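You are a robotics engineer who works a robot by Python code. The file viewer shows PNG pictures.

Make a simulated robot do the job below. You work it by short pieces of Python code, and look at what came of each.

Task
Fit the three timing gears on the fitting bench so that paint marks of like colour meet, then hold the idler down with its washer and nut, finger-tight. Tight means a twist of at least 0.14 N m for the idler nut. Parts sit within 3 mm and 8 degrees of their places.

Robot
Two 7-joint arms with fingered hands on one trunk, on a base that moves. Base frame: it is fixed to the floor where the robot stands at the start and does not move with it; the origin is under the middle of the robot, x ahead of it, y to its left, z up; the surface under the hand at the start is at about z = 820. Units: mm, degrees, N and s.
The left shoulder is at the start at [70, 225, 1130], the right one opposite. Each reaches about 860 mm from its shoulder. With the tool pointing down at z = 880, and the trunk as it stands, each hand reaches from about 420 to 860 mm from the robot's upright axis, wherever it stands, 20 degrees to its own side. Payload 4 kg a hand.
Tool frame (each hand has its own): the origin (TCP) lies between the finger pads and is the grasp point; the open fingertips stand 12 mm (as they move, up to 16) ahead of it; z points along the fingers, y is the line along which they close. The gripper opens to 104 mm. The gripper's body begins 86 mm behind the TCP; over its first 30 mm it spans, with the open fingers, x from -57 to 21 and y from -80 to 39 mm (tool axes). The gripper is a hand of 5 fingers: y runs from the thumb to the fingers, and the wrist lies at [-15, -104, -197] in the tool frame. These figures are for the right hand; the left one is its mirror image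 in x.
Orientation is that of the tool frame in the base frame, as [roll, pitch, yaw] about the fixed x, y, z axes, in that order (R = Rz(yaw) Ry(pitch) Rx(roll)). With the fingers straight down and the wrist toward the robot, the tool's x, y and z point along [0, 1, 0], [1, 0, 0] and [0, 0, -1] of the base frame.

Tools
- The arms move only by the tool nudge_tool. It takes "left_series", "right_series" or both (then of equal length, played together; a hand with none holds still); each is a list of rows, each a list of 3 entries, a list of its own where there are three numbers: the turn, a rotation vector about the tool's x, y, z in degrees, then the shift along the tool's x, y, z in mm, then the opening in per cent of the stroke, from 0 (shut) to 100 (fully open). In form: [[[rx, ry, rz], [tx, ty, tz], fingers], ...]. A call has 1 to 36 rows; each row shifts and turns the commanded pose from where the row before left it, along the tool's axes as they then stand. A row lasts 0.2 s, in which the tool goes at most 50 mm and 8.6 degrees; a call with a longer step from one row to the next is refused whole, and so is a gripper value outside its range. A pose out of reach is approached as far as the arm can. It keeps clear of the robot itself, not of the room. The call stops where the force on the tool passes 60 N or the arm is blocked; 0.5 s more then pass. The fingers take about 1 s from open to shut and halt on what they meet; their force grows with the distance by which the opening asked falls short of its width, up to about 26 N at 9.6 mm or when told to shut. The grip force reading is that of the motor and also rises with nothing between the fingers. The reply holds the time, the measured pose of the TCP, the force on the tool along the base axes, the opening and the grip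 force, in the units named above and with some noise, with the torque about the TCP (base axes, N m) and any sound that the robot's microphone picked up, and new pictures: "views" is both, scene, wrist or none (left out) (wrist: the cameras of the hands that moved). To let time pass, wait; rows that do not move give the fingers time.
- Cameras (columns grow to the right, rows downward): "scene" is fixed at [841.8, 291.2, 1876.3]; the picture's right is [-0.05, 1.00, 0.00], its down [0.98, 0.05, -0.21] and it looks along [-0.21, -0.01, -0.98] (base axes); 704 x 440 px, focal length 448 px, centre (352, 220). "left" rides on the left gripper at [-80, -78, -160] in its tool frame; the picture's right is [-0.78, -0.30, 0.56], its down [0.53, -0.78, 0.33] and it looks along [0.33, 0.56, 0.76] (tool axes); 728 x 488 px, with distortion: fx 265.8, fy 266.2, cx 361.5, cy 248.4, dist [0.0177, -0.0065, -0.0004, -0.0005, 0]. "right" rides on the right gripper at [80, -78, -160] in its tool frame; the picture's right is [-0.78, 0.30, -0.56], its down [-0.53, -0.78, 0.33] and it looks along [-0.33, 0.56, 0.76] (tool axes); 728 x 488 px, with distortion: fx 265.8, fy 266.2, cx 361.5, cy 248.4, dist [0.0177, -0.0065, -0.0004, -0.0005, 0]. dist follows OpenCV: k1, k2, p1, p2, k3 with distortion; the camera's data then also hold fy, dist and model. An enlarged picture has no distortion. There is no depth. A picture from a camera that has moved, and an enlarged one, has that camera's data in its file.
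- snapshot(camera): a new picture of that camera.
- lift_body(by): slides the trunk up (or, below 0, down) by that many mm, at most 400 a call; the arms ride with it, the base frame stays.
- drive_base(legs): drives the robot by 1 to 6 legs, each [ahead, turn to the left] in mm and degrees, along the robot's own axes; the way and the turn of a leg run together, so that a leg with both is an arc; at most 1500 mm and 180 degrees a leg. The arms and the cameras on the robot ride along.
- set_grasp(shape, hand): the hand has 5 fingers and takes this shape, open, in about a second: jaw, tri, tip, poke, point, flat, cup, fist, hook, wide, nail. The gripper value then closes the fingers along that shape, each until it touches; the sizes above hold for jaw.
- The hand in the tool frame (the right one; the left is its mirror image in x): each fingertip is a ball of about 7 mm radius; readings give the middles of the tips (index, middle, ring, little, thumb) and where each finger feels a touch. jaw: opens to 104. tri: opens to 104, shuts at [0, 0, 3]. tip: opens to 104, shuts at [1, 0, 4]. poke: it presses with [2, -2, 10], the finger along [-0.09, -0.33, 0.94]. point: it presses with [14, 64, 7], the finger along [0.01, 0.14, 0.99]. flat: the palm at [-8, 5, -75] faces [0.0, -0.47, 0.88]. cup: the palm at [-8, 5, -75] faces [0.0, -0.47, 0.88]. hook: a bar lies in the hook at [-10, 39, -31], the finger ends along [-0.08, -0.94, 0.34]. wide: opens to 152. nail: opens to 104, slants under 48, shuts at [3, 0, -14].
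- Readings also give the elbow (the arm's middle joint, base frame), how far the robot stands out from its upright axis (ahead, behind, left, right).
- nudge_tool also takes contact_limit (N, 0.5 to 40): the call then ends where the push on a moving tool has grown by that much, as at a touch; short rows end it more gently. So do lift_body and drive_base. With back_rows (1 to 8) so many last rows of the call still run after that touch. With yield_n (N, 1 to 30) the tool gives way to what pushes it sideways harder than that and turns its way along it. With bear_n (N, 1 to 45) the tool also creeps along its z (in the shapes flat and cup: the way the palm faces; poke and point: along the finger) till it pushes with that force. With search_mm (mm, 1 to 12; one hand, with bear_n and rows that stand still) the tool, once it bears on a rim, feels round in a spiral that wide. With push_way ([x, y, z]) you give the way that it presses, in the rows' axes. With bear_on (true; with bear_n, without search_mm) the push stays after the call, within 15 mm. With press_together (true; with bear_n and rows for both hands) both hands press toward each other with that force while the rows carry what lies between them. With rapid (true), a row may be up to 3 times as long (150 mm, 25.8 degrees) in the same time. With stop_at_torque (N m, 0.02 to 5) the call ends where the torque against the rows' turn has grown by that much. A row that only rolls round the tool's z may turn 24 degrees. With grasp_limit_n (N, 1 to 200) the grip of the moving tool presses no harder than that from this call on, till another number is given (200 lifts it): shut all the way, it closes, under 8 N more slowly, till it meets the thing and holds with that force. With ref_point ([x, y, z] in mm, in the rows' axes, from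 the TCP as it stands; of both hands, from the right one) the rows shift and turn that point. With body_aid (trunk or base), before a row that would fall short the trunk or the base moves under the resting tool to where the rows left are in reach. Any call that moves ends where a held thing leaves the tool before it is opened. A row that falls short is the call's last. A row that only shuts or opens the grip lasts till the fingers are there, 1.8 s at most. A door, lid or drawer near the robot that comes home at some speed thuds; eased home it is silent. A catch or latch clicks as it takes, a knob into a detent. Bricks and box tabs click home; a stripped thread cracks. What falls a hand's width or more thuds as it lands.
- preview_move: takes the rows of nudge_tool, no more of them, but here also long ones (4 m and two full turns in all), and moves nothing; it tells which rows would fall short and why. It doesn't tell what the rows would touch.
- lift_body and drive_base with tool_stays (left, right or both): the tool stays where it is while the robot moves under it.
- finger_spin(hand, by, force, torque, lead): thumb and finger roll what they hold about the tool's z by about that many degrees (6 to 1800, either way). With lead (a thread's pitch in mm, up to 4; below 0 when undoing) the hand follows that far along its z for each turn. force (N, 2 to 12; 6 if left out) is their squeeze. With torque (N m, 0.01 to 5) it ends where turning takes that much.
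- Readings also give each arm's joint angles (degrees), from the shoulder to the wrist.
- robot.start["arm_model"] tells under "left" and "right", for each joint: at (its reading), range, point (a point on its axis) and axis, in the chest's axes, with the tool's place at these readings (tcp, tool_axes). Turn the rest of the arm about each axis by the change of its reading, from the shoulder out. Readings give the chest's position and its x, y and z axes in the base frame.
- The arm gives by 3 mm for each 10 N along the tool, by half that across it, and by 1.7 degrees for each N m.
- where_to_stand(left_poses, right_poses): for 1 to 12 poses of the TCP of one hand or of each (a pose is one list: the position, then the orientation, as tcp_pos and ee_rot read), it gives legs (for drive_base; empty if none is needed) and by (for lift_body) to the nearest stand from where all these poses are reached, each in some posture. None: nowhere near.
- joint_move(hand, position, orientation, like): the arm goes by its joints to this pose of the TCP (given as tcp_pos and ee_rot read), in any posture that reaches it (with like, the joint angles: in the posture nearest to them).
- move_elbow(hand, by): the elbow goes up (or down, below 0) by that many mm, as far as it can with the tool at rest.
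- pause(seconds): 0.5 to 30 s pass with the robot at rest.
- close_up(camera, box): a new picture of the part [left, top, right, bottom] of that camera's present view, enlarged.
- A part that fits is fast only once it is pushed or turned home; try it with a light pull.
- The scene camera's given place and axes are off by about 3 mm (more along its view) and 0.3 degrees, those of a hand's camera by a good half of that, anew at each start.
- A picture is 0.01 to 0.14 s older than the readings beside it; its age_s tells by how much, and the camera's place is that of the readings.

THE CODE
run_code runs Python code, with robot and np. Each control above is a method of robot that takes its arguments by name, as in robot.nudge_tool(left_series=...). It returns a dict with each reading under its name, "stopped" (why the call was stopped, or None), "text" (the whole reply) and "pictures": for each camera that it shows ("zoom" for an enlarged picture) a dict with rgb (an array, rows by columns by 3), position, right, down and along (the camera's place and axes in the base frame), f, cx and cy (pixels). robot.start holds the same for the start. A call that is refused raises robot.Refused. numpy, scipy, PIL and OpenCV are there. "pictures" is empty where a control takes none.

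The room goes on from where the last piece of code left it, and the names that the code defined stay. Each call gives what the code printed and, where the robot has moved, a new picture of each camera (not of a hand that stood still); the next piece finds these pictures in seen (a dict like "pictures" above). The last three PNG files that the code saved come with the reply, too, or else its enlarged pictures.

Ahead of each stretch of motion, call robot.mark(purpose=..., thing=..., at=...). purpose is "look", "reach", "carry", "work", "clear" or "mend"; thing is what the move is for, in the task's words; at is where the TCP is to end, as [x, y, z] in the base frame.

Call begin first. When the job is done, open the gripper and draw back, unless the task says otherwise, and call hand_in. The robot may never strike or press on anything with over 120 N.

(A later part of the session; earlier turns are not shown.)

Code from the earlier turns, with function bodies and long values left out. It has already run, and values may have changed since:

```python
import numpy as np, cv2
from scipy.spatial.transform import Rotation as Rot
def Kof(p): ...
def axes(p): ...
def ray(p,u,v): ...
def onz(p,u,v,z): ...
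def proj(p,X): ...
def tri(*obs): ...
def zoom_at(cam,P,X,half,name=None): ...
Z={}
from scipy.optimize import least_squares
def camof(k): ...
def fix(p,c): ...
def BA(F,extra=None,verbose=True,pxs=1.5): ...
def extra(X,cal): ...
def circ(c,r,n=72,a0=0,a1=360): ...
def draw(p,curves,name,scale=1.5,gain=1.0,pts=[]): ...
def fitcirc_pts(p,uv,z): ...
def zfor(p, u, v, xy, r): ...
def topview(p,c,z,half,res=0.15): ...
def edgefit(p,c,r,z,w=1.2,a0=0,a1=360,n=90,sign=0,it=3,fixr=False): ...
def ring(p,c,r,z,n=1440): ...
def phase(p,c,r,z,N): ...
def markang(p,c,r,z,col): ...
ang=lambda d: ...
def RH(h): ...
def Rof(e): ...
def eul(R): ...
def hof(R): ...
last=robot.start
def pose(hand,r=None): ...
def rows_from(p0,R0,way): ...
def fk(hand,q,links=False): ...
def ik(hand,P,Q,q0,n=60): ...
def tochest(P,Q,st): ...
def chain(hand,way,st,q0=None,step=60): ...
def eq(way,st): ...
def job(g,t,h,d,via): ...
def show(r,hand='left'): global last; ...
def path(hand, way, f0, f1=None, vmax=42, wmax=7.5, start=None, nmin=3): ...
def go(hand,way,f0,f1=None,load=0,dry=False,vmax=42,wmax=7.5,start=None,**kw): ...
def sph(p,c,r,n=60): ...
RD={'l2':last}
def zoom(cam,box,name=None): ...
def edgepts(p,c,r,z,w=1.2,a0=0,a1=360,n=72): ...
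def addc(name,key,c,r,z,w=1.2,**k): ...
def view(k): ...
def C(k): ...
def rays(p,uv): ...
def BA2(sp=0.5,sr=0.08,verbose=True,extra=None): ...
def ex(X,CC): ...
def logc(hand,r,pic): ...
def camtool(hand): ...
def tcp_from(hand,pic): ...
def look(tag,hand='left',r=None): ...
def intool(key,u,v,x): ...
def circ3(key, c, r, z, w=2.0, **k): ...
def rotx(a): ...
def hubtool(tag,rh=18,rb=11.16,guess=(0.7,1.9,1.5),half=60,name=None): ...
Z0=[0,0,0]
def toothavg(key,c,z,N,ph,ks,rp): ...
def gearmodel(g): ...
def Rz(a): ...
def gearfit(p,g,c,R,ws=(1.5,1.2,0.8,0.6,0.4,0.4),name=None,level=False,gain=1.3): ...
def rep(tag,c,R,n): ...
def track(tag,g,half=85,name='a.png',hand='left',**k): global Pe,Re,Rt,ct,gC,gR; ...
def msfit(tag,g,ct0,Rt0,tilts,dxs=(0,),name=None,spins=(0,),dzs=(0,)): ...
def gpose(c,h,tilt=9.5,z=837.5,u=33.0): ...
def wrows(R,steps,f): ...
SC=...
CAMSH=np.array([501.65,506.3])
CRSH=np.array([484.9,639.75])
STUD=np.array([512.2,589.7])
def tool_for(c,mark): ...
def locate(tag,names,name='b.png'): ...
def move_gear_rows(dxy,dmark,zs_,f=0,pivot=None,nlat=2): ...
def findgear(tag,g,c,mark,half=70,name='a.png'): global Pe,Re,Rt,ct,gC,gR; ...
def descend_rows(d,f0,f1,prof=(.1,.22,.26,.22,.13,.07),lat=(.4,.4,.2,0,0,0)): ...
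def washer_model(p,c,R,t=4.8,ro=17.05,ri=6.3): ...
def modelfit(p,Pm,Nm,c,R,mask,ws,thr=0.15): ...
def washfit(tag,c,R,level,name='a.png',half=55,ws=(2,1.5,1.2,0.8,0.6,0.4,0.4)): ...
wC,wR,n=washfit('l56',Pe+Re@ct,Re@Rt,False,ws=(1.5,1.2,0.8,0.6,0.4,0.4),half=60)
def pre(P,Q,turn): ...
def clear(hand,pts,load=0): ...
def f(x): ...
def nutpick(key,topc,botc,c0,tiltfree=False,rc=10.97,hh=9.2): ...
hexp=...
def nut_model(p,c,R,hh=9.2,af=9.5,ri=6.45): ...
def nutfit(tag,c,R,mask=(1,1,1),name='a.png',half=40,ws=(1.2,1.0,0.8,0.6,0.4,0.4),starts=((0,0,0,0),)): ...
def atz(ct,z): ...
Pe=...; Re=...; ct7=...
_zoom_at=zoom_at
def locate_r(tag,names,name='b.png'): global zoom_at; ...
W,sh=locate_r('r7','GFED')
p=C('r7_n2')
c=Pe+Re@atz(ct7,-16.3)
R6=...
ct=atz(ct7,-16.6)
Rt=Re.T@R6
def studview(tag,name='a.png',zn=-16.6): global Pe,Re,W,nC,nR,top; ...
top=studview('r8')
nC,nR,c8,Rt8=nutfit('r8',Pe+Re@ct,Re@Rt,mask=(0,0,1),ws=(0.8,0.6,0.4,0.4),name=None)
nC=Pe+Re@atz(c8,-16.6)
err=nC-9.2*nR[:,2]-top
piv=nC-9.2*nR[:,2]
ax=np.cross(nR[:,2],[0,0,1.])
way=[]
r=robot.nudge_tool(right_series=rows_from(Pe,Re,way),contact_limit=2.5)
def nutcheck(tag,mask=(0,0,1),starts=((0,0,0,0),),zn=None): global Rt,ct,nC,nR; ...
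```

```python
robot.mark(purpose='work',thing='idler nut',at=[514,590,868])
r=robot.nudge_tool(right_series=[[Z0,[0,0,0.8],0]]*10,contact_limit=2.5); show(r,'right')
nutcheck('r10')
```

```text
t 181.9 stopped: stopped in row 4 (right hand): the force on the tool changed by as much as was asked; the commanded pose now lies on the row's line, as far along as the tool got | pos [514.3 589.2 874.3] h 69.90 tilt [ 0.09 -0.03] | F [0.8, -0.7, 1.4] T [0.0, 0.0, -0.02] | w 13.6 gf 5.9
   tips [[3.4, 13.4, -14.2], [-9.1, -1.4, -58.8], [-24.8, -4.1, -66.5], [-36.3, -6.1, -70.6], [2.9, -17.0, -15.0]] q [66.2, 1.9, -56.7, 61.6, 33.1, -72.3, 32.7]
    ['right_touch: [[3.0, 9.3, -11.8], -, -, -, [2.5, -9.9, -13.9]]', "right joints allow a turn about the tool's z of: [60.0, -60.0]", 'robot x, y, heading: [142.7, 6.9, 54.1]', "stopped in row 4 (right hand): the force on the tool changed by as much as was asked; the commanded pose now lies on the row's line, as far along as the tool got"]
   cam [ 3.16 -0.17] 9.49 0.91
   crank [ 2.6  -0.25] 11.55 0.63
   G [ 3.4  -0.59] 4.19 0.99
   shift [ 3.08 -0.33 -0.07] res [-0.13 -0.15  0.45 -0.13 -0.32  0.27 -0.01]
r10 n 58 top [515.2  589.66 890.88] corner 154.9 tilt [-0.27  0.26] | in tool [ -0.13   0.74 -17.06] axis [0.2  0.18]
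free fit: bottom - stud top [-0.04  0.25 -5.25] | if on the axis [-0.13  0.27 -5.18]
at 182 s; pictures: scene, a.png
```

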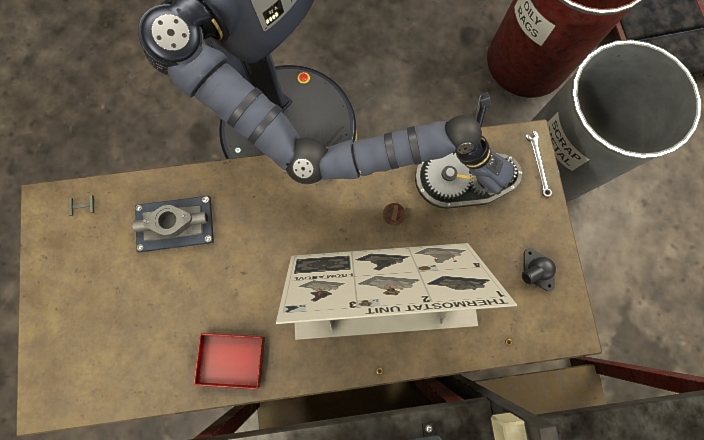

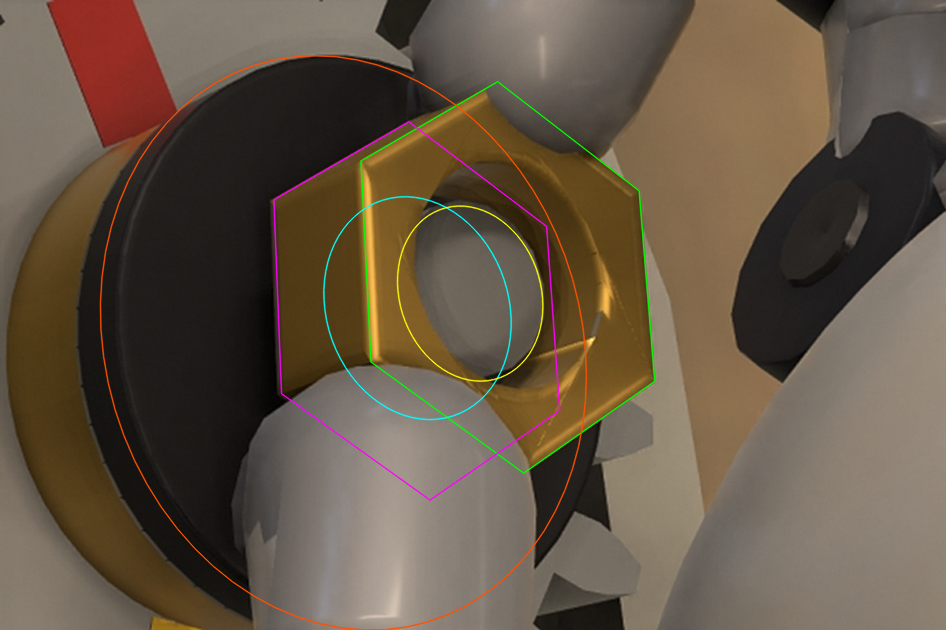

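```python
r=robot.finger_spin(hand='right',by=360,force=6,torque=0.2,lead=1.75); show(r,'right'); print(r['text'][-600:])
top=studview('r11')
c0=top+[0,0,9.2-5.2-1.5]; ct=Re.T@(c0-Pe)
nC,nR,ct,Rt=nutfit('r11',c0,Rz(0),mask=(0,0,1),ws=(1.5,1.2,0.8,0.6,0.4,0.4),starts=[(0,0,dz,a) for dz in (-1,0,1.5) for a in range(0,60,10)])
def onaxis(tag):
    o=C(tag+'_nut')['position']; d=nC-o; t=((top-o)[:2]@d[:2])/(d[:2]@d[:2]); return o+d*t-[0,0,9.2]-top
print('bottom - stud top',onaxis('r11'))
```

```text
t 202.4 stopped: None | pos [513.7 590.2 871.6] h 69.90 tilt [ 0.06 -0.13] | F [-0.1, -0.5, -0.4] T [0.03, -0.01, 0.0] | w 21.3 gf 0.1
   tips [[7.4, 18.0, -12.2], [-8.4, -3.4, -50.4], [-24.4, -5.9, -58.5], [-36.9, -6.8, -65.6], [-2.7, -17.5, -15.4]] q [66.0, 1.9, -56.8, 61.8, 32.9, -72.3, 32.8]
    ['robot x, y, heading: [142.7, 6.9, 54.1]', 'fingers rolled: 360.0', 'strokes: 10']
que: [0.03, -0.01, 0.0]
right_width: 21.3
right_gripper_force: 0.1
right_shape: nail
right_fingertips: [[7.4, 18.0, -12.2], [-8.4, -3.4, -50.4], [-24.4, -5.9, -58.5], [-36.9, -6.8, -65.6], [-2.7, -17.5, -15.4]]
right_joint angles: [66.0, 1.9, -56.8, 61.8, 32.9, -72.3, 32.8]
right_elbow: [536.4, 185.7, 1006.9]
trunk travel left (down, up): [-628.0, 312.0]
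robot x, y, heading: [142.7, 6.9, 54.1]
stands out: [746.0, 270.0, 625.0, 308.0]
chest position: [141.2, 8.7, 1131.2]
chest axes: [[0.5869, 0.8097, -0.0001], [-0.8097, 0.5869, -0.0002], [-0.0001, 0.0002, 1.0]]
fingers rolled: 360.0
strokes: 10
   cam [ 3.28 -0.44] 9.54 0.92
   crank [2.88 0.26] 11.6 0.63
   G [ 3.04 -0.75] 4.21 0.99
   shift [ 2.74 -0.36  0.84] res [-0.05 -0.11  0.26 -0.1  -0.21  0.21  0.06]
r11 n 70 top [515.07 589.7  889.08] corner 3.3 tilt [0. 0.] | in tool [ -0.23   1.17 -16.34] axis [-0.1   0.01]
bottom - stud top [-0.11  0.24 -7.62]
at 202 s; pictures: scene, right, a.png
```

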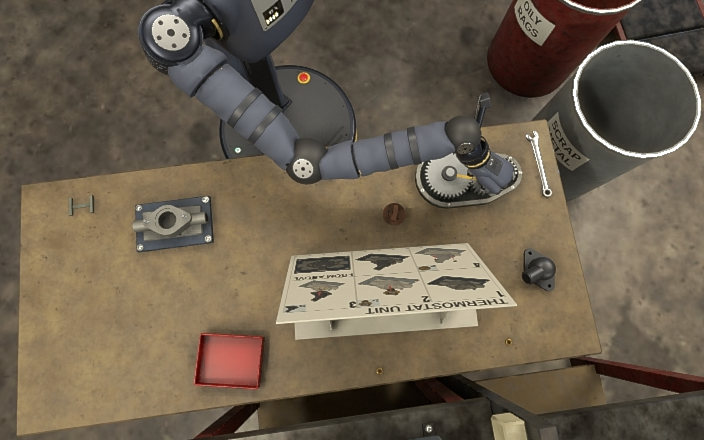

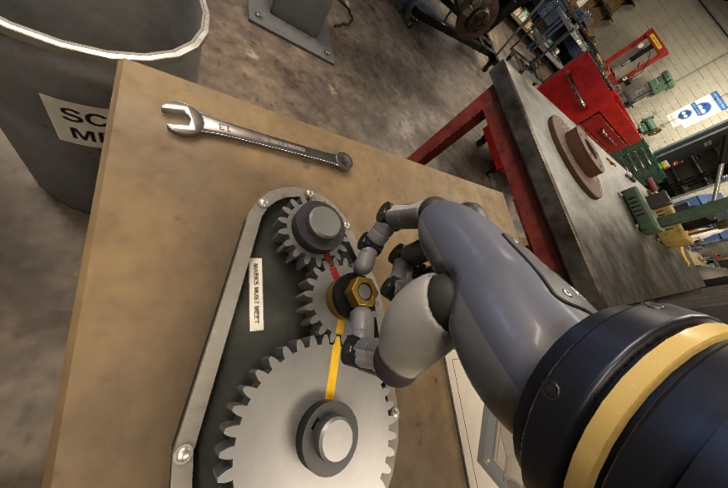

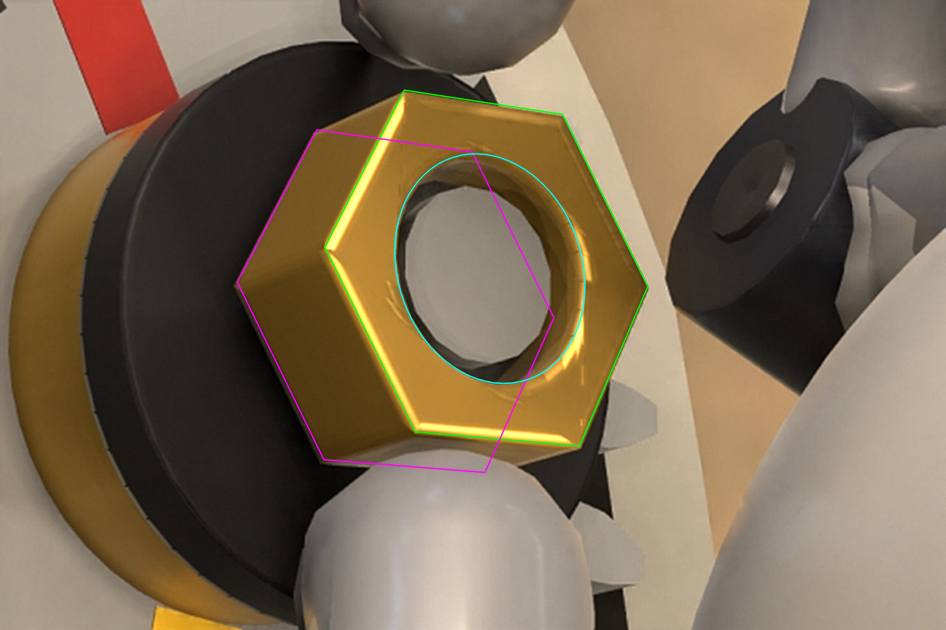

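```python
r=robot.finger_spin(hand='right',by=720,force=6,torque=0.2,lead=1.9); show(r,'right')
def nutdown(tag,guess):
    global nC,nR,ct,Rt,top
    top=studview(tag); c0=top+[0,0,9.2-guess]
    nC,nR,ct,Rt=nutfit(tag,c0,Rz(0),mask=(0,0,1),ws=(1.5,1.2,0.8,0.6,0.4,0.4),starts=[(0,0,dz,a) for dz in (-1,0,1.5) for a in range(0,60,10)])
    print('bottom - stud top',onaxis(tag))
nutdown('r12',11.5)
```

```text
t 280.8 stopped: None | pos [509.4 592.4 872.5] h 49.80 tilt [ 0.29 -0.12] | F [0.8, 0.5, 0.5] T [0.03, -0.02, -0.02] | w 43.5 gf 0.0
   tips [[1.1, 29.6, -13.7], [-8.4, -3.8, -46.1], [-25.4, -6.8, -56.0], [-36.1, -8.3, -61.9], [0.6, -29.0, -15.1]] q [58.4, -11.0, -38.3, 58.0, 2.7, -83.2, 42.2]
    ['robot x, y, heading: [142.7, 6.9, 54.1]', 'fingers rolled: 720.0', 'strokes: 17']
   cam [2.95 0.39] 9.51 0.96
   crank [2.69 0.68] 11.59 0.63
   G [ 3.05 -0.06] 4.21 0.69
   shift [2.73 0.41 0.35] res [ 0.02 -0.16  0.24 -0.15 -0.26  0.31  0.03]
r12 n 80 top [514.23 590.28 886.82] corner 6.9 tilt [0. 0.] | in tool [ -5.62   1.35 -15.25] axis [-0.27  0.14]
bottom - stud top [ -0.01   0.21 -10.59]
at 281 s; pictures: scene, right, a.png
```

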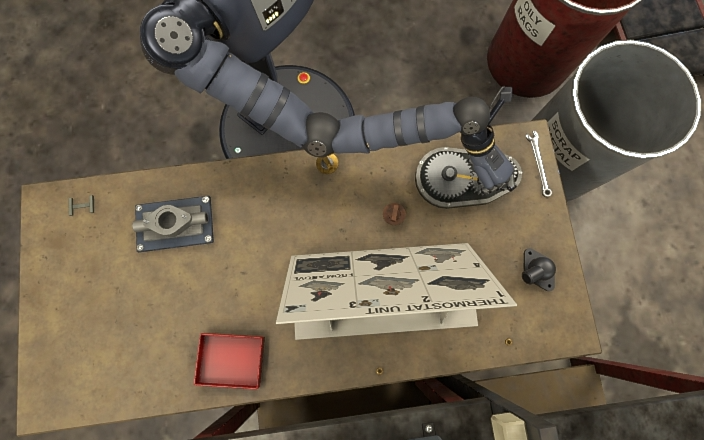

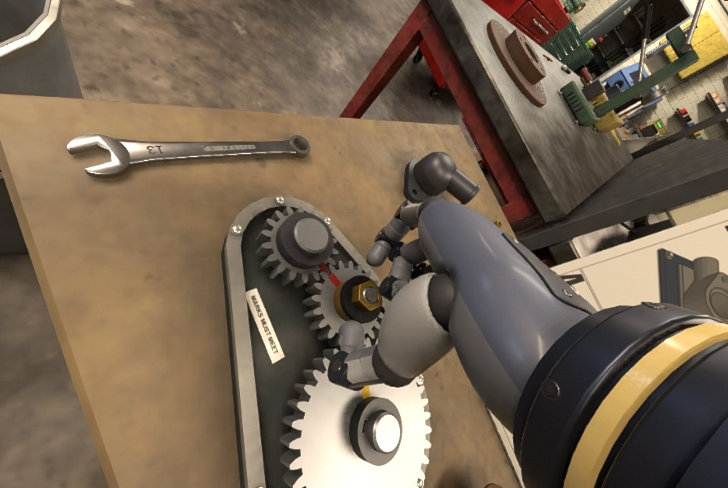

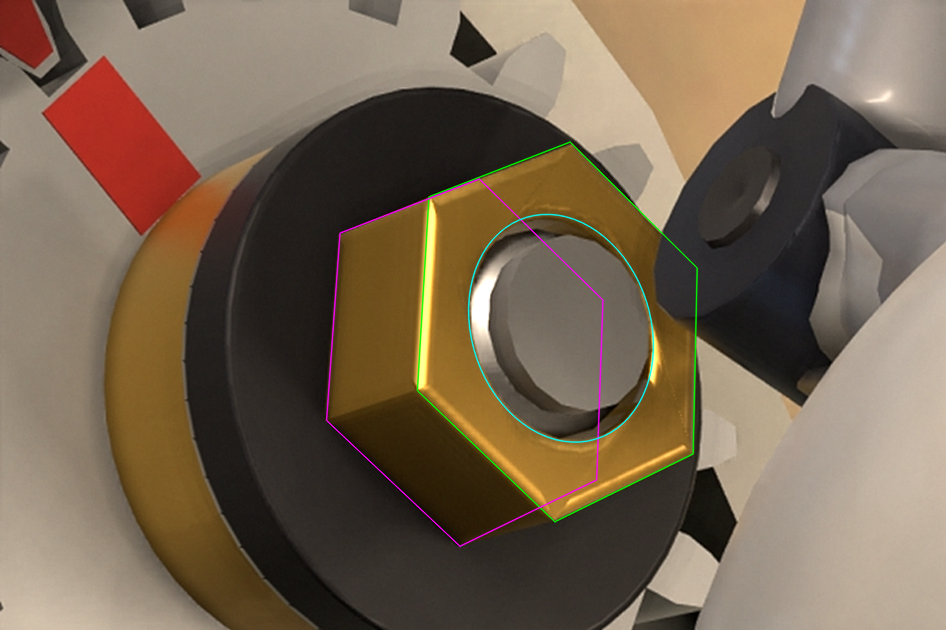

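```python
r=robot.snapshot(camera='right')
print(r['text'])
```

```text
taken
at 281 s; pictures: none, as the robot has not moved
```

```python
show(last,'right')
print(last['text'])
r=robot.snapshot(camera='right'); print(r.keys(), r['pictures'].keys())
nutdown('r13',10.6)
from PIL import Image
Image.fromarray(Z['R13']['rgb']).save('b.png')
print(Pe,hof(Re))
```

```text
t 280.8 stopped: None | pos [509.4 592.4 872.5] h 49.80 tilt [ 0.29 -0.12] | F [0.8, 0.5, 0.5] T [0.03, -0.02, -0.02] | w 43.5 gf 0.0
   tips [[1.1, 29.6, -13.7], [-8.4, -3.8, -46.1], [-25.4, -6.8, -56.0], [-36.1, -8.3, -61.9], [0.6, -29.0, -15.1]] q [58.4, -11.0, -38.3, 58.0, 2.7, -83.2, 42.2]
    ['robot x, y, heading: [142.7, 6.9, 54.1]', 'fingers rolled: 720.0', 'strokes: 17']
clock: 280.8
left_tcp_pos: [40.2, 564.9, 1056.7]
left_ee_rot: [-180.0, 0.0, 172.5]
left_contact_force: [0.3, 0.6, 0.4]
left_mean force: [0.19, 0.06, 0.11]
left_ft_torque: [0.05, 0.03, 0.02]
left_width: 44.9
left_gripper_force: 0.1
left_shape: nail
left_fingertips: [[-1.6, 30.7, -13.6], [8.6, -4.3, -48.1], [25.5, -6.9, -54.6], [36.5, -7.8, -62.0], [-1.6, -29.1, -14.3]]
left_joint angles: [75.7, 94.1, -48.5, 133.0, 75.3, -94.2, 63.7]
left_elbow: [-268.2, 388.7, 1148.2]
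right_tcp_pos: [509.4, 592.4, 872.5]
right_ee_rot: [179.9, 0.3, 139.8]
right_contact_force: [0.8, 0.5, 0.5]
right_mean force: [-0.44, 0.47, 0.17]
right_ft_torque: [0.03, -0.02, -0.02]
right_width: 43.5
right_gripper_force: 0.0
right_shape: nail
right_fingertips: [[1.1, 29.6, -13.7], [-8.4, -3.8, -46.1], [-25.4, -6.8, -56.0], [-36.1, -8.3, -61.9], [0.6, -29.0, -15.1]]
right_joint angles: [58.4, -11.0, -38.3, 58.0, 2.7, -83.2, 42.2]
right_elbow: [470.4, 207.1, 979.7]
trunk travel left (down, up): [-626.0, 314.0]
robot x, y, heading: [142.7, 6.9, 54.1]
stands out: [757.0, 270.0, 625.0, 308.0]
chest position: [140.8, 9.7, 1133.7]
chest axes: [[0.5868, 0.8097, -0.0001], [-0.8097, 0.5868, -0.0003], [-0.0001, 0.0003, 1.0]]
fingers rolled: 720.0
strokes: 17
dict_keys(['stopped', 'text', 'taken', 'pictures']) dict_keys(['right'])
   cam [2.94 0.39] 9.5 0.96
   crank [2.69 0.69] 11.6 0.63
   G [ 3.07 -0.03] 4.19 0.69
   shift [2.73 0.42 0.34] res [ 0.02 -0.15  0.24 -0.15 -0.27  0.3   0.03]
r13 n 81 top [514.15 590.23 886.82] corner 6.9 tilt [0. 0.] | in tool [ -5.55   1.28 -15.18] axis [-0.27  0.13]
bottom - stud top [ -0.01   0.16 -10.69]
[509.17 592.83 871.62] 49.691406633312674
at 281 s; pictures: a.png, b.png
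```

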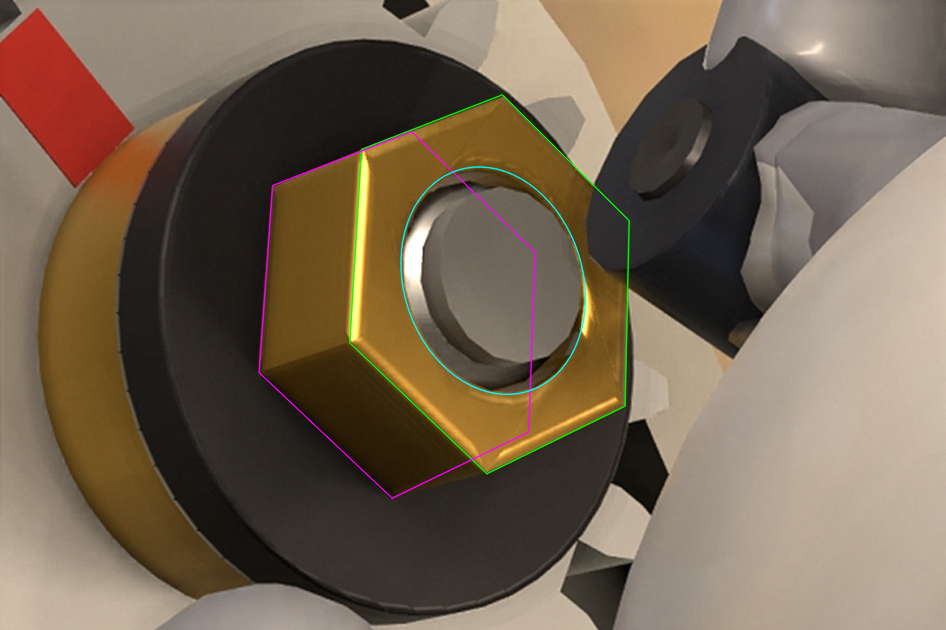

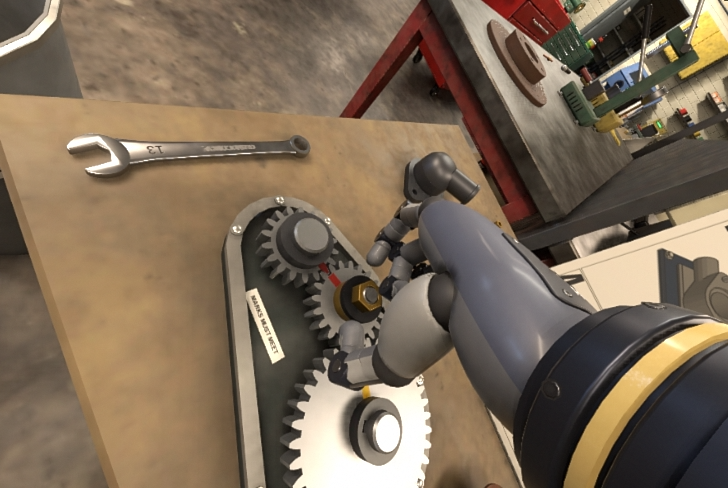

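```python
print(wC)
Z['r13_w']=zoom_at('right',Z['R13'],top-[0,0,13],34)
p=C('r13_w')
for z in (873,874,875,876,877,878):
    best=None
    for d in [(0,0),(1,0),(-1,0),(0,1),(0,-1),(1,1),(-1,-1),(1,-1),(-1,1)]:
        for r_ in (17.5,18.5):
            c,rr,q=edgefit(p,top[:2]+d,r_,z,w=1.0)
            if best is None or q>best[2]: best=(c,rr,q)
    print(z,best[0]-top[:2],best[1],best[2])
Image.fromarray(np.clip(255*(p['rgb']/255.)**0.6,0,255).astype(np.uint8)).resize((1200,int(1200*p['rgb'].shape[0]/p['rgb'].shape[1]))).save('a.png')
print(top,p['position'])
```

```text
[513.01 589.38 875.97]
873 [-0.45 -0.44] 16.93 0.49
874 [ 2.15 -0.29] 17.26 0.61
875 [ 1.4  -0.33] 17.15 0.61
876 [ 0.66 -0.36] 17.04 0.61
877 [-0.08 -0.39] 16.92 0.69
878 [-0.82 -0.42] 16.81 0.69
[514.93 590.12 887.34] [ 399.02  584.4  1031.76]
at 281 s; pictures: a.png
```

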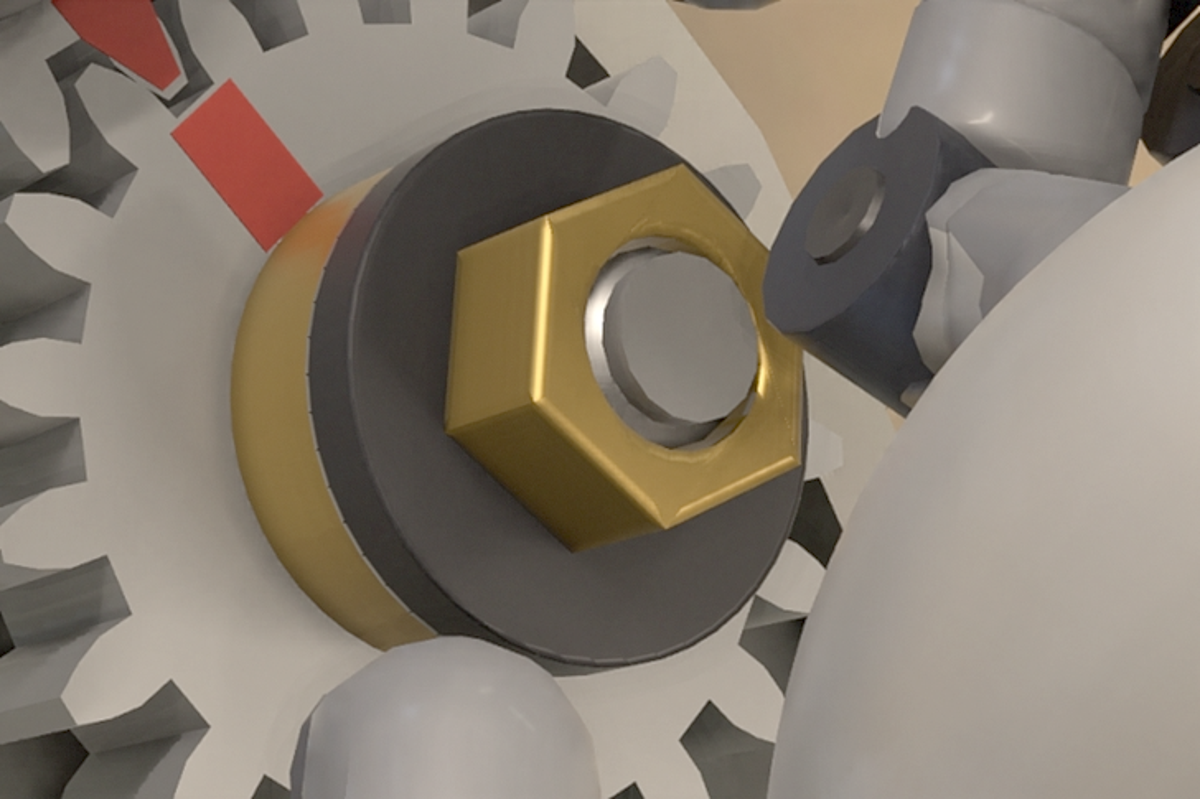

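```python
for k in RD:
    if k.startswith('r') and k[1:].isdigit():
        r=RD[k]; print(k,r['clock'],r['right_tcp_pos'],'h %.1f'%hof(pose('right',r)[1]),r['right_width'],r['right_gripper_force'],r['right_fingertips'][0],r['right_fingertips'][4],r['right_contact_force'],r['right_ft_torque'], [l for l in r['text'].split('\n') if 'touch' in l or 'rolled' in l or 'strokes' in l])
        Pe_,Re_=tcp_from('right',Z['R'+k[1:]]); print('     cam-tcp',Pe_, 'stud top in tool',Re_.T@(top-Pe_))
```

```text
r2 160.8 [788.3, 33.6, 1090.1] h 54.1 103.7 0.1 [6.7, 57.4, 3.3] [0.0, -58.6, 1.9] [0.3, -0.7, 0.5] [0.02, -0.03, 0.01] []
     cam-tcp [ 789.53   34.26 1090.6 ] stud top in tool [548.21 289.01 204.05]
r3 164.9 [983.4, 178.4, 853.4] h 72.0 31.9 0.0 [2.1, 23.5, -13.5] [1.5, -23.0, -15.5] [0.3, 0.8, 0.0] [-0.02, 0.04, 0.06] []
     cam-tcp [982.42 178.7  854.7 ] stud top in tool [570.86 248.6  -34.34]
r4 166.8 [984.2, 177.4, 817.6] h 54.5 31.9 0.0 [2.1, 23.5, -13.5] [1.5, -23.0, -15.5] [-0.7, -0.5, -0.3] [-0.04, -0.04, -0.01] []
     cam-tcp [984.53 177.34 816.25] stud top in tool [622.15  62.66 -70.51]
r5 169.1 [982.9, 178.3, 812.5] h 54.5 16.6 6.1 [2.2, 13.6, -13.6] [3.1, -16.8, -15.2] [1.2, -0.2, 3.3] [0.07, 0.04, 0.02] ['right_touch: [[4.9, 12.7, -10.3], -, -, -, [0.8, -11.7, -13.2]]']
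     cam-tcp [982.58 177.71 813.29] stud top in tool [620.3   64.61 -72.9 ]
r6 170.9 [981.9, 176.7, 849.4] h 72.1 13.6 6.4 [3.8, 13.0, -13.3] [2.9, -17.0, -15.0] [-0.1, 0.1, -0.6] [-0.03, -0.01, -0.04] ['right_touch: [[3.4, 9.5, -13.0], -, -, -, [1.3, -10.0, -11.9]]']
     cam-tcp [982.08 177.43 847.85] stud top in tool [571.01 250.4  -36.63]
r7 177.8 [511.7, 589.2, 887.4] h 69.9 13.7 6.0 [4.0, 12.8, -13.9] [2.9, -17.0, -15.0] [0.3, 0.0, -0.5] [0.01, -0.01, -0.02] ['right_touch: [[3.4, 9.5, -12.0], -, -, -, [3.2, -10.0, -14.2]]']
     cam-tcp [512.25 588.8  887.33] stud top in tool [-2.07  2.16 -0.05]
r8 178.7 [515.5, 588.4, 880.7] h 69.7 13.7 6.0 [4.0, 12.8, -13.9] [2.9, -17.0, -15.0] [-0.3, -0.6, 0.2] [-0.02, 0.01, 0.01] ['right_touch: [[3.9, 8.1, -12.2], -, -, -, [3.1, -10.5, -14.5]]']
     cam-tcp [515.9  590.44 881.43] stud top in tool [ 0.8  -0.74 -5.9 ]
r9 180.7 [515.4, 590.3, 873.7] h 69.9 13.7 5.6 [4.0, 12.8, -13.9] [2.9, -17.0, -15.0] [0.2, -0.5, 0.0] [-0.04, 0.02, -0.03] ['right_touch: [[3.7, 9.1, -13.5], -, -, -, [2.7, -9.9, -13.8]]']
     cam-tcp [515.45 589.07 874.05] stud top in tool [  0.8    0.8  -13.29]
r10 181.9 [514.3, 589.2, 874.3] h 69.9 13.6 5.9 [3.4, 13.4, -14.2] [2.9, -17.0, -15.0] [0.8, -0.7, 1.4] [0.0, 0.0, -0.02] ['right_touch: [[3.0, 9.3, -11.8], -, -, -, [2.5, -9.9, -13.9]]']
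     cam-tcp [514.86 589.1  873.87] stud top in tool [  0.25   0.98 -13.47]
r11 202.4 [513.7, 590.2, 871.6] h 69.9 21.3 0.1 [7.4, 18.0, -12.2] [-2.7, -17.5, -15.4] [-0.1, -0.5, -0.4] [0.03, -0.01, 0.0] ['fingers rolled: 360.0', 'strokes: 10']
     cam-tcp [514.54 588.61 872.9 ] stud top in tool [  0.12   1.55 -14.44]
r12 280.8 [509.4, 592.4, 872.5] h 49.8 43.5 0.0 [1.1, 29.6, -13.7] [0.6, -29.0, -15.1] [0.8, 0.5, 0.5] [0.03, -0.02, -0.02] ['fingers rolled: 720.0', 'strokes: 17']
     cam-tcp [509.17 592.83 871.62] stud top in tool [ -6.22   1.7  -15.69]
r13 280.8 [509.4, 592.4, 872.5] h 49.8 43.5 0.0 [1.1, 29.6, -13.7] [0.6, -29.0, -15.1] [0.8, 0.5, 0.5] [0.03, -0.02, -0.02] ['fingers rolled: 720.0', 'strokes: 17']
     cam-tcp [509.17 592.83 871.62] stud top in tool [ -6.22   1.7  -15.69]
at 281 s; pictures: none, as the robot has not moved
```

```python
Pr,Rr=pose('right'); Ps=(Pr+Pe)/2
tgt=np.array([515.25,589.7,Ps[2]-0.5])
rows,pts=path('right',[(tgt,RH(96.9))],42,31,start=(Ps,Rr))
turn=[[[0,0,8.0],Z0,0]]*11
print(robot.preview_move(right_series=rows+turn)['text'])
robot.mark(purpose='reach',thing='idler nut',at=tgt.round(1).tolist())
r=go('right',[(tgt,RH(96.9))],42,31,start=(Ps,Rr),views='wrist')
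if r: nutdown('r14',10.7); print(Pe,hof(Re),'stud top in tool',Re.T@(top-Pe))
```

```text
every row is in reach
right fingertips at the last pose, as now bent (base frame): [[543.0, 594.0, 885.0], [512.0, 580.0, 918.0], [512.0, 563.0, 927.0], [512.0, 552.0, 933.0], [485.0, 586.0, 886.0]]
9 rows; card clearance [116.   0.   2.] every row is in reach
t 283.0 stopped: None | pos [515.3 589.5 870.5] h 96.70 tilt [ 0.21 -0.08] | F [0.1, -0.1, 0.4] T [0.0, 0.0, -0.03] | w 31.3 gf 0.0
   tips [[1.5, 23.1, -13.0], [-9.6, -4.8, -48.0], [-25.4, -6.8, -56.0], [-35.5, -8.8, -60.7], [1.4, -24.1, -15.2]] q [64.2, 1.1, -46.1, 55.8, 46.1, -68.6, -5.4]
    ["right joints allow a turn about the tool's z of: [80.0, -30.0]", 'robot x, y, heading: [142.7, 6.9, 54.1]']
   cam [4.38 1.03] 9.5 0.92
   crank [4.06 1.32] 11.5 0.76
   G [4.26 0.8 ] 4.2 1.0
   shift [4.16 0.93 0.39] res [-0.07 -0.09  0.2  -0.04 -0.13  0.13  0.03]
r14 n 83 top [516.54 591.05 885.84] corner 6.6 tilt [0. 0.] | in tool [  0.63   1.86 -14.59] axis [-0.07 -0.02]
bottom - stud top [ -0.09   0.07 -10.18]
[517.4  589.27 871.25] 96.69501187628227 stud top in tool [  0.85   1.47 -16.14]
at 283 s; pictures: scene, right, a.png
```

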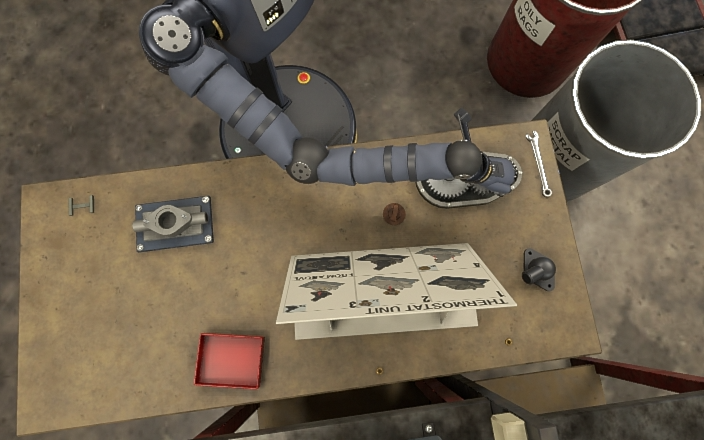

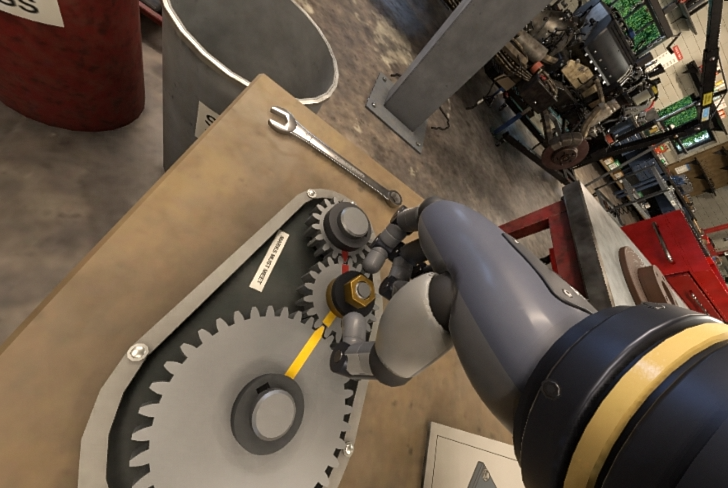

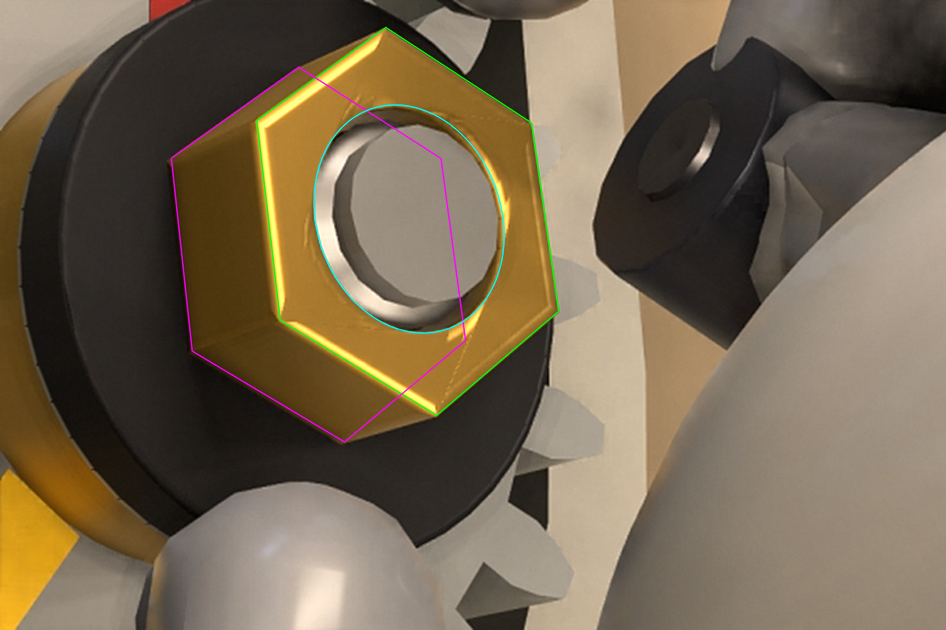

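```python
robot.mark(purpose='work',thing='idler nut',at=[515.2,590.0,869.9])
r=robot.nudge_tool(right_series=[[Z0,[0,0.5,0.7],25],[Z0,Z0,0],[Z0,Z0,0],[Z0,Z0,0],[Z0,Z0,0]],grasp_limit_n=18,views='wrist'); show(r,'right')
print(r['right_mean force'])
nutdown('r15',10.5); print('stud top in tool',Re.T@(top-Pe))
```

```text
t 285.3 stopped: None | pos [516.5 589.8 871. ] h 96.40 tilt [0.19 0.12] | F [2.3, 2.0, 0.8] T [0.02, 0.03, -0.05] | w 13.2 gf 18.1
   tips [[4.9, 14.1, -14.0], [-8.9, -3.2, -56.8], [-25.0, -6.4, -62.6], [-36.5, -7.4, -68.2], [4.3, -15.0, -14.6]] q [64.2, 1.1, -46.1, 55.8, 45.9, -68.5, -5.2]
    ['right_touch: [[1.8, 9.0, -9.7], -, -, -, [1.4, -10.0, -10.3]]', "right joints allow a turn about the tool's z of: [80.0, -30.0]", 'robot x, y, heading: [142.7, 7.0, 54.1]']
[0.99, 2.08, 0.99]
   cam [2.8  1.32] 9.57 0.96
   G [2.23 1.2 ] 4.22 1.0
   shift [2.33 1.25 1.24] res [-0.01 -0.04  0.01  0.04  0.09]
r15 n 78 top [514.59 591.2  887.12] corner 6.5 tilt [0. 0.] | in tool [  1.62   1.12 -14.93] axis [-0.15  0.14]
bottom - stud top [ -0.09   0.07 -10.01]
stud top in tool [  1.7    0.88 -16.06]
at 285 s; pictures: scene, right, a.png
```

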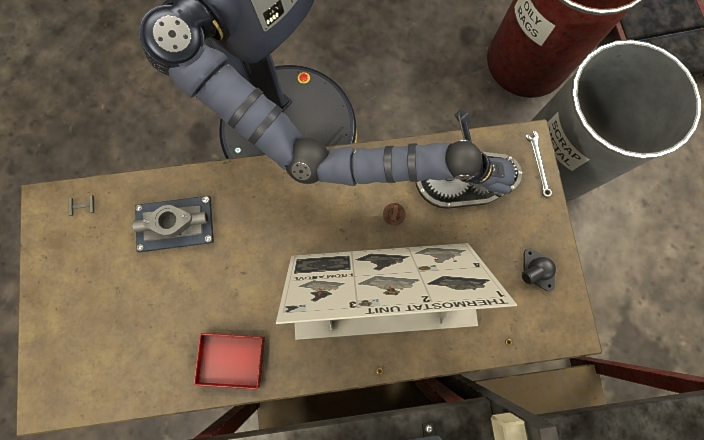

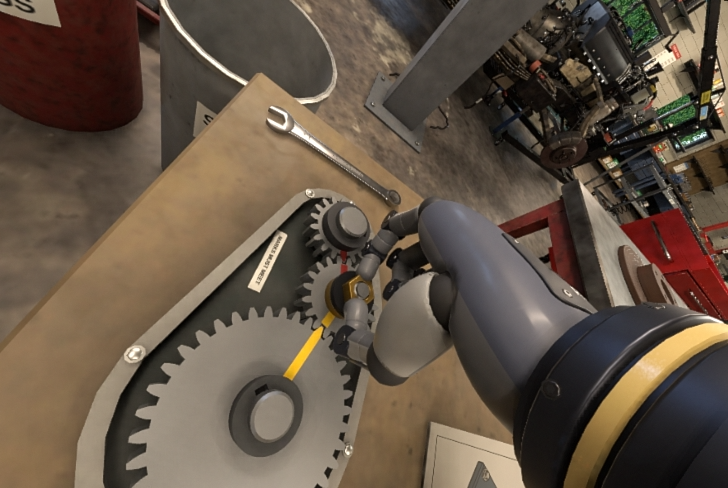

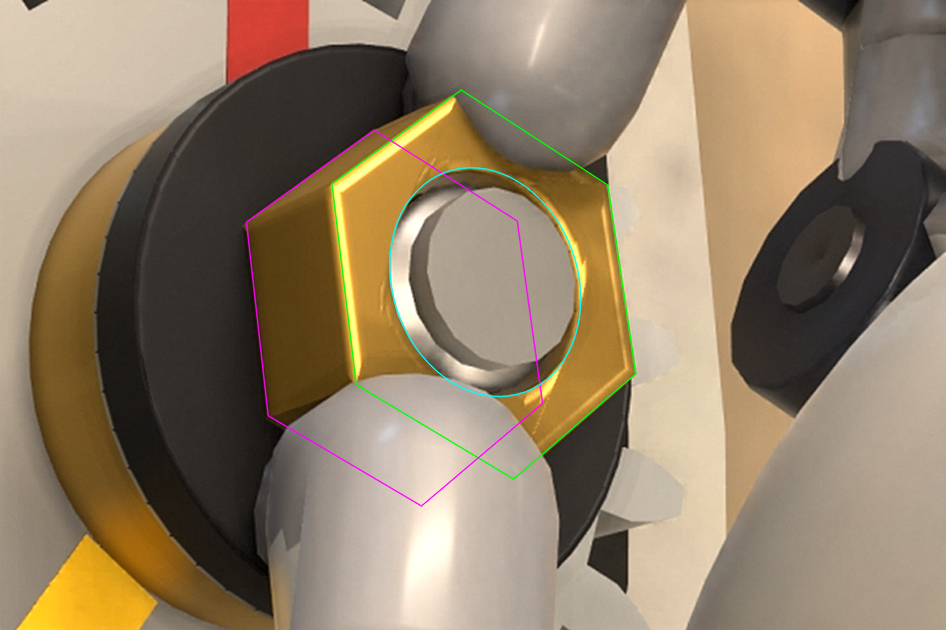

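```python
robot.mark(purpose='work',thing='idler nut',at=[514.0,591.5,869.7])
rows=[[[0,0,2.0],[0,0,0.01],0]]+[[[0,0,4.0],[0,0,0.02],0]]*18
r=robot.nudge_tool(right_series=rows,ref_point=[2.5,-0.3,-10],stop_at_torque=0.2,views='wrist'); show(r,'right')
nutdown('r16',10.5); print('stud top in tool',Re.T@(top-Pe))
```

```text
t 287.0 stopped: stopped in row 5 (right hand): the torque grew by the amount asked; the commanded pose is now the measured one | pos [516.2 588.4 870.6] h 81.80 tilt [-0. -0.] | F [0.1, 0.3, 1.1] T [0.01, 0.02, 0.17] | w 13.4 gf 18.0
   tips [[4.9, 14.1, -14.0], [-9.2, -2.4, -58.8], [-24.4, -4.8, -66.4], [-37.1, -5.9, -71.0], [1.3, -14.9, -15.4]] q [62.8, 0.5, -47.5, 60.2, 34.7, -71.0, 14.0]
    ['right_touch: [[0.8, 10.2, -8.4], -, -, -, [3.0, -10.0, -10.1]]', "right joints allow a turn about the tool's z of: [70.0, -50.0]", 'robot x, y, heading: [142.7, 6.9, 54.1]', 'stopped in row 5 (right hand): the torque grew by the amount asked; the commanded pose is now the measured one']
   cam [1.9  0.62] 9.52 0.94
   crank [1.5  1.01] 11.52 0.67
   G [1.78 0.34] 4.2 1.0
   shift [1.57 0.57 0.49] res [-0.08 -0.11  0.27 -0.07 -0.19  0.18  0.04]
r16 n 73 top [513.87 590.65 885.95] corner 4.2 tilt [0. 0.] | in tool [  0.07   0.93 -14.56] axis [-0.07 -0.11]
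bottom - stud top [ -0.15   0.2  -10.34]
stud top in tool [  0.11   0.54 -16.1 ]
at 287 s; pictures: scene, right, a.png
```

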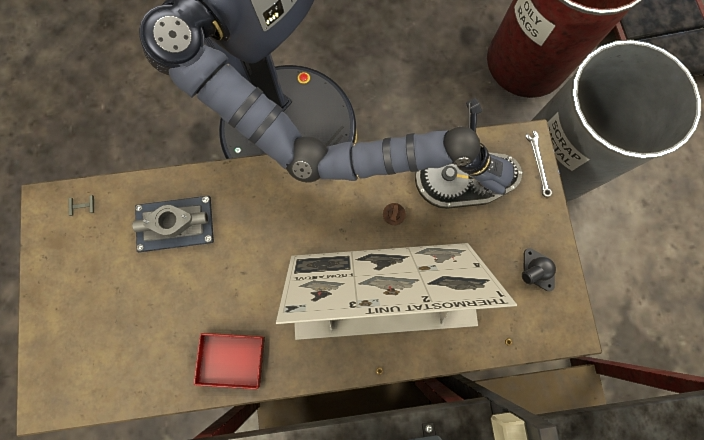

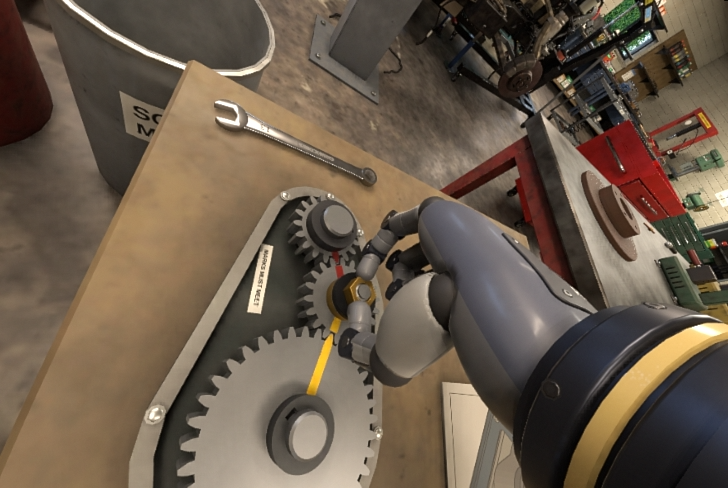

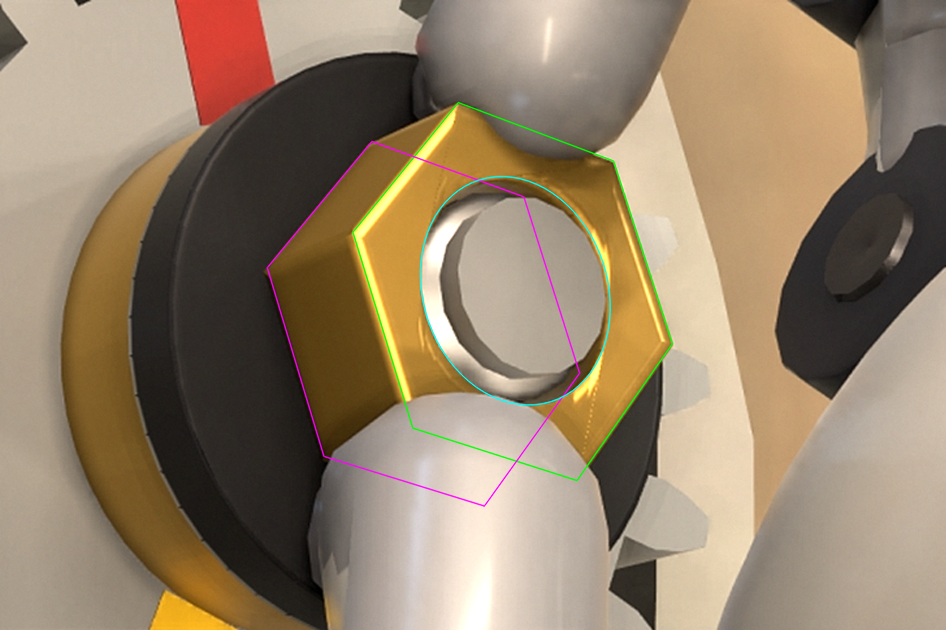

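```python
Ts=[];Fs=[]
for i in range(4):
    r_=robot.pause(seconds=0.5); Ts.append(r_['right_ft_torque']); Fs.append(r_['right_mean force'])
print(np.array(Ts),np.mean(Ts,0),np.mean(Fs,0)); last=r_
Z['r16_w']=zoom_at('right',Z['R16'],top-[0,0,13],34)
res={}
for tag,k,c0,a0 in (('r13','r13_nut',[514.15,590.23,886.82],6.9),('r14','r14_nut',[516.54,591.05,885.84],6.6),('r15','r15_nut',[514.59,591.2,887.12],6.5),('r16','r16_nut',[513.87,590.65,885.95],4.2)):
    p=C(k); c0=np.array(c0); zb=c0[2]-9.2; o=p['position']
    best=None
    for d in [(0,0),(.6,0),(-.6,0),(0,.6),(0,-.6)]:
        c,rr,q=edgefit(p,c0[:2]+d,17.0,zb,w=0.8,n=180)
        if abs(rr-17)<0.35 and (best is None or q>best[2]): best=(c,rr,q)
    v=(c0-[0,0,9.2]-o); v=v[:2]/-v[2]
    print(tag,'offset',best[0]-c0[:2],best[1:], 'ray per mm down',v); res[tag]=(best[0]-c0[:2],v)
A=np.vstack([np.c_[np.eye(2),-v] for d,v in res.values()]); b=np.concatenate([d for d,v in res.values()])
x=np.linalg.lstsq(A,b,rcond=None)[0]; print('washer offset, gap',x,'res',A@x-b)
p=Z['r16_w']; Image.fromarray(np.clip(255*(p['rgb']/255.)**0.6,0,255).astype(np.uint8)).resize((1200,int(1200*p['rgb'].shape[0]/p['rgb'].shape[1]))).save('a.png')
```

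```text
[[ 0.05  0.03  0.22]
 [-0.02  0.02  0.23]
 [ 0.07  0.05  0.2 ]
 [ 0.04  0.03  0.28]] [0.04 0.03 0.23] [0.21 0.86 0.4 ]
r13 offset [ 0.24 -0.54] (16.85, 0.63) ray per mm down [0.75 0.04]
r14 offset [ 0.29 -0.78] (16.95, 0.62) ray per mm down [0.43 0.56]
r15 offset [ 0.3  -0.71] (16.97, 0.62) ray per mm down [0.43 0.56]
r16 offset [ 0.28 -0.69] (16.96, 0.57) ray per mm down [0.57 0.42]
washer offset, gap [ 0.46 -0.54  0.34] res [-0.03 -0.02  0.03  0.05  0.01 -0.03 -0.01  0.  ]
at 289 s; pictures: scene, a.png
```

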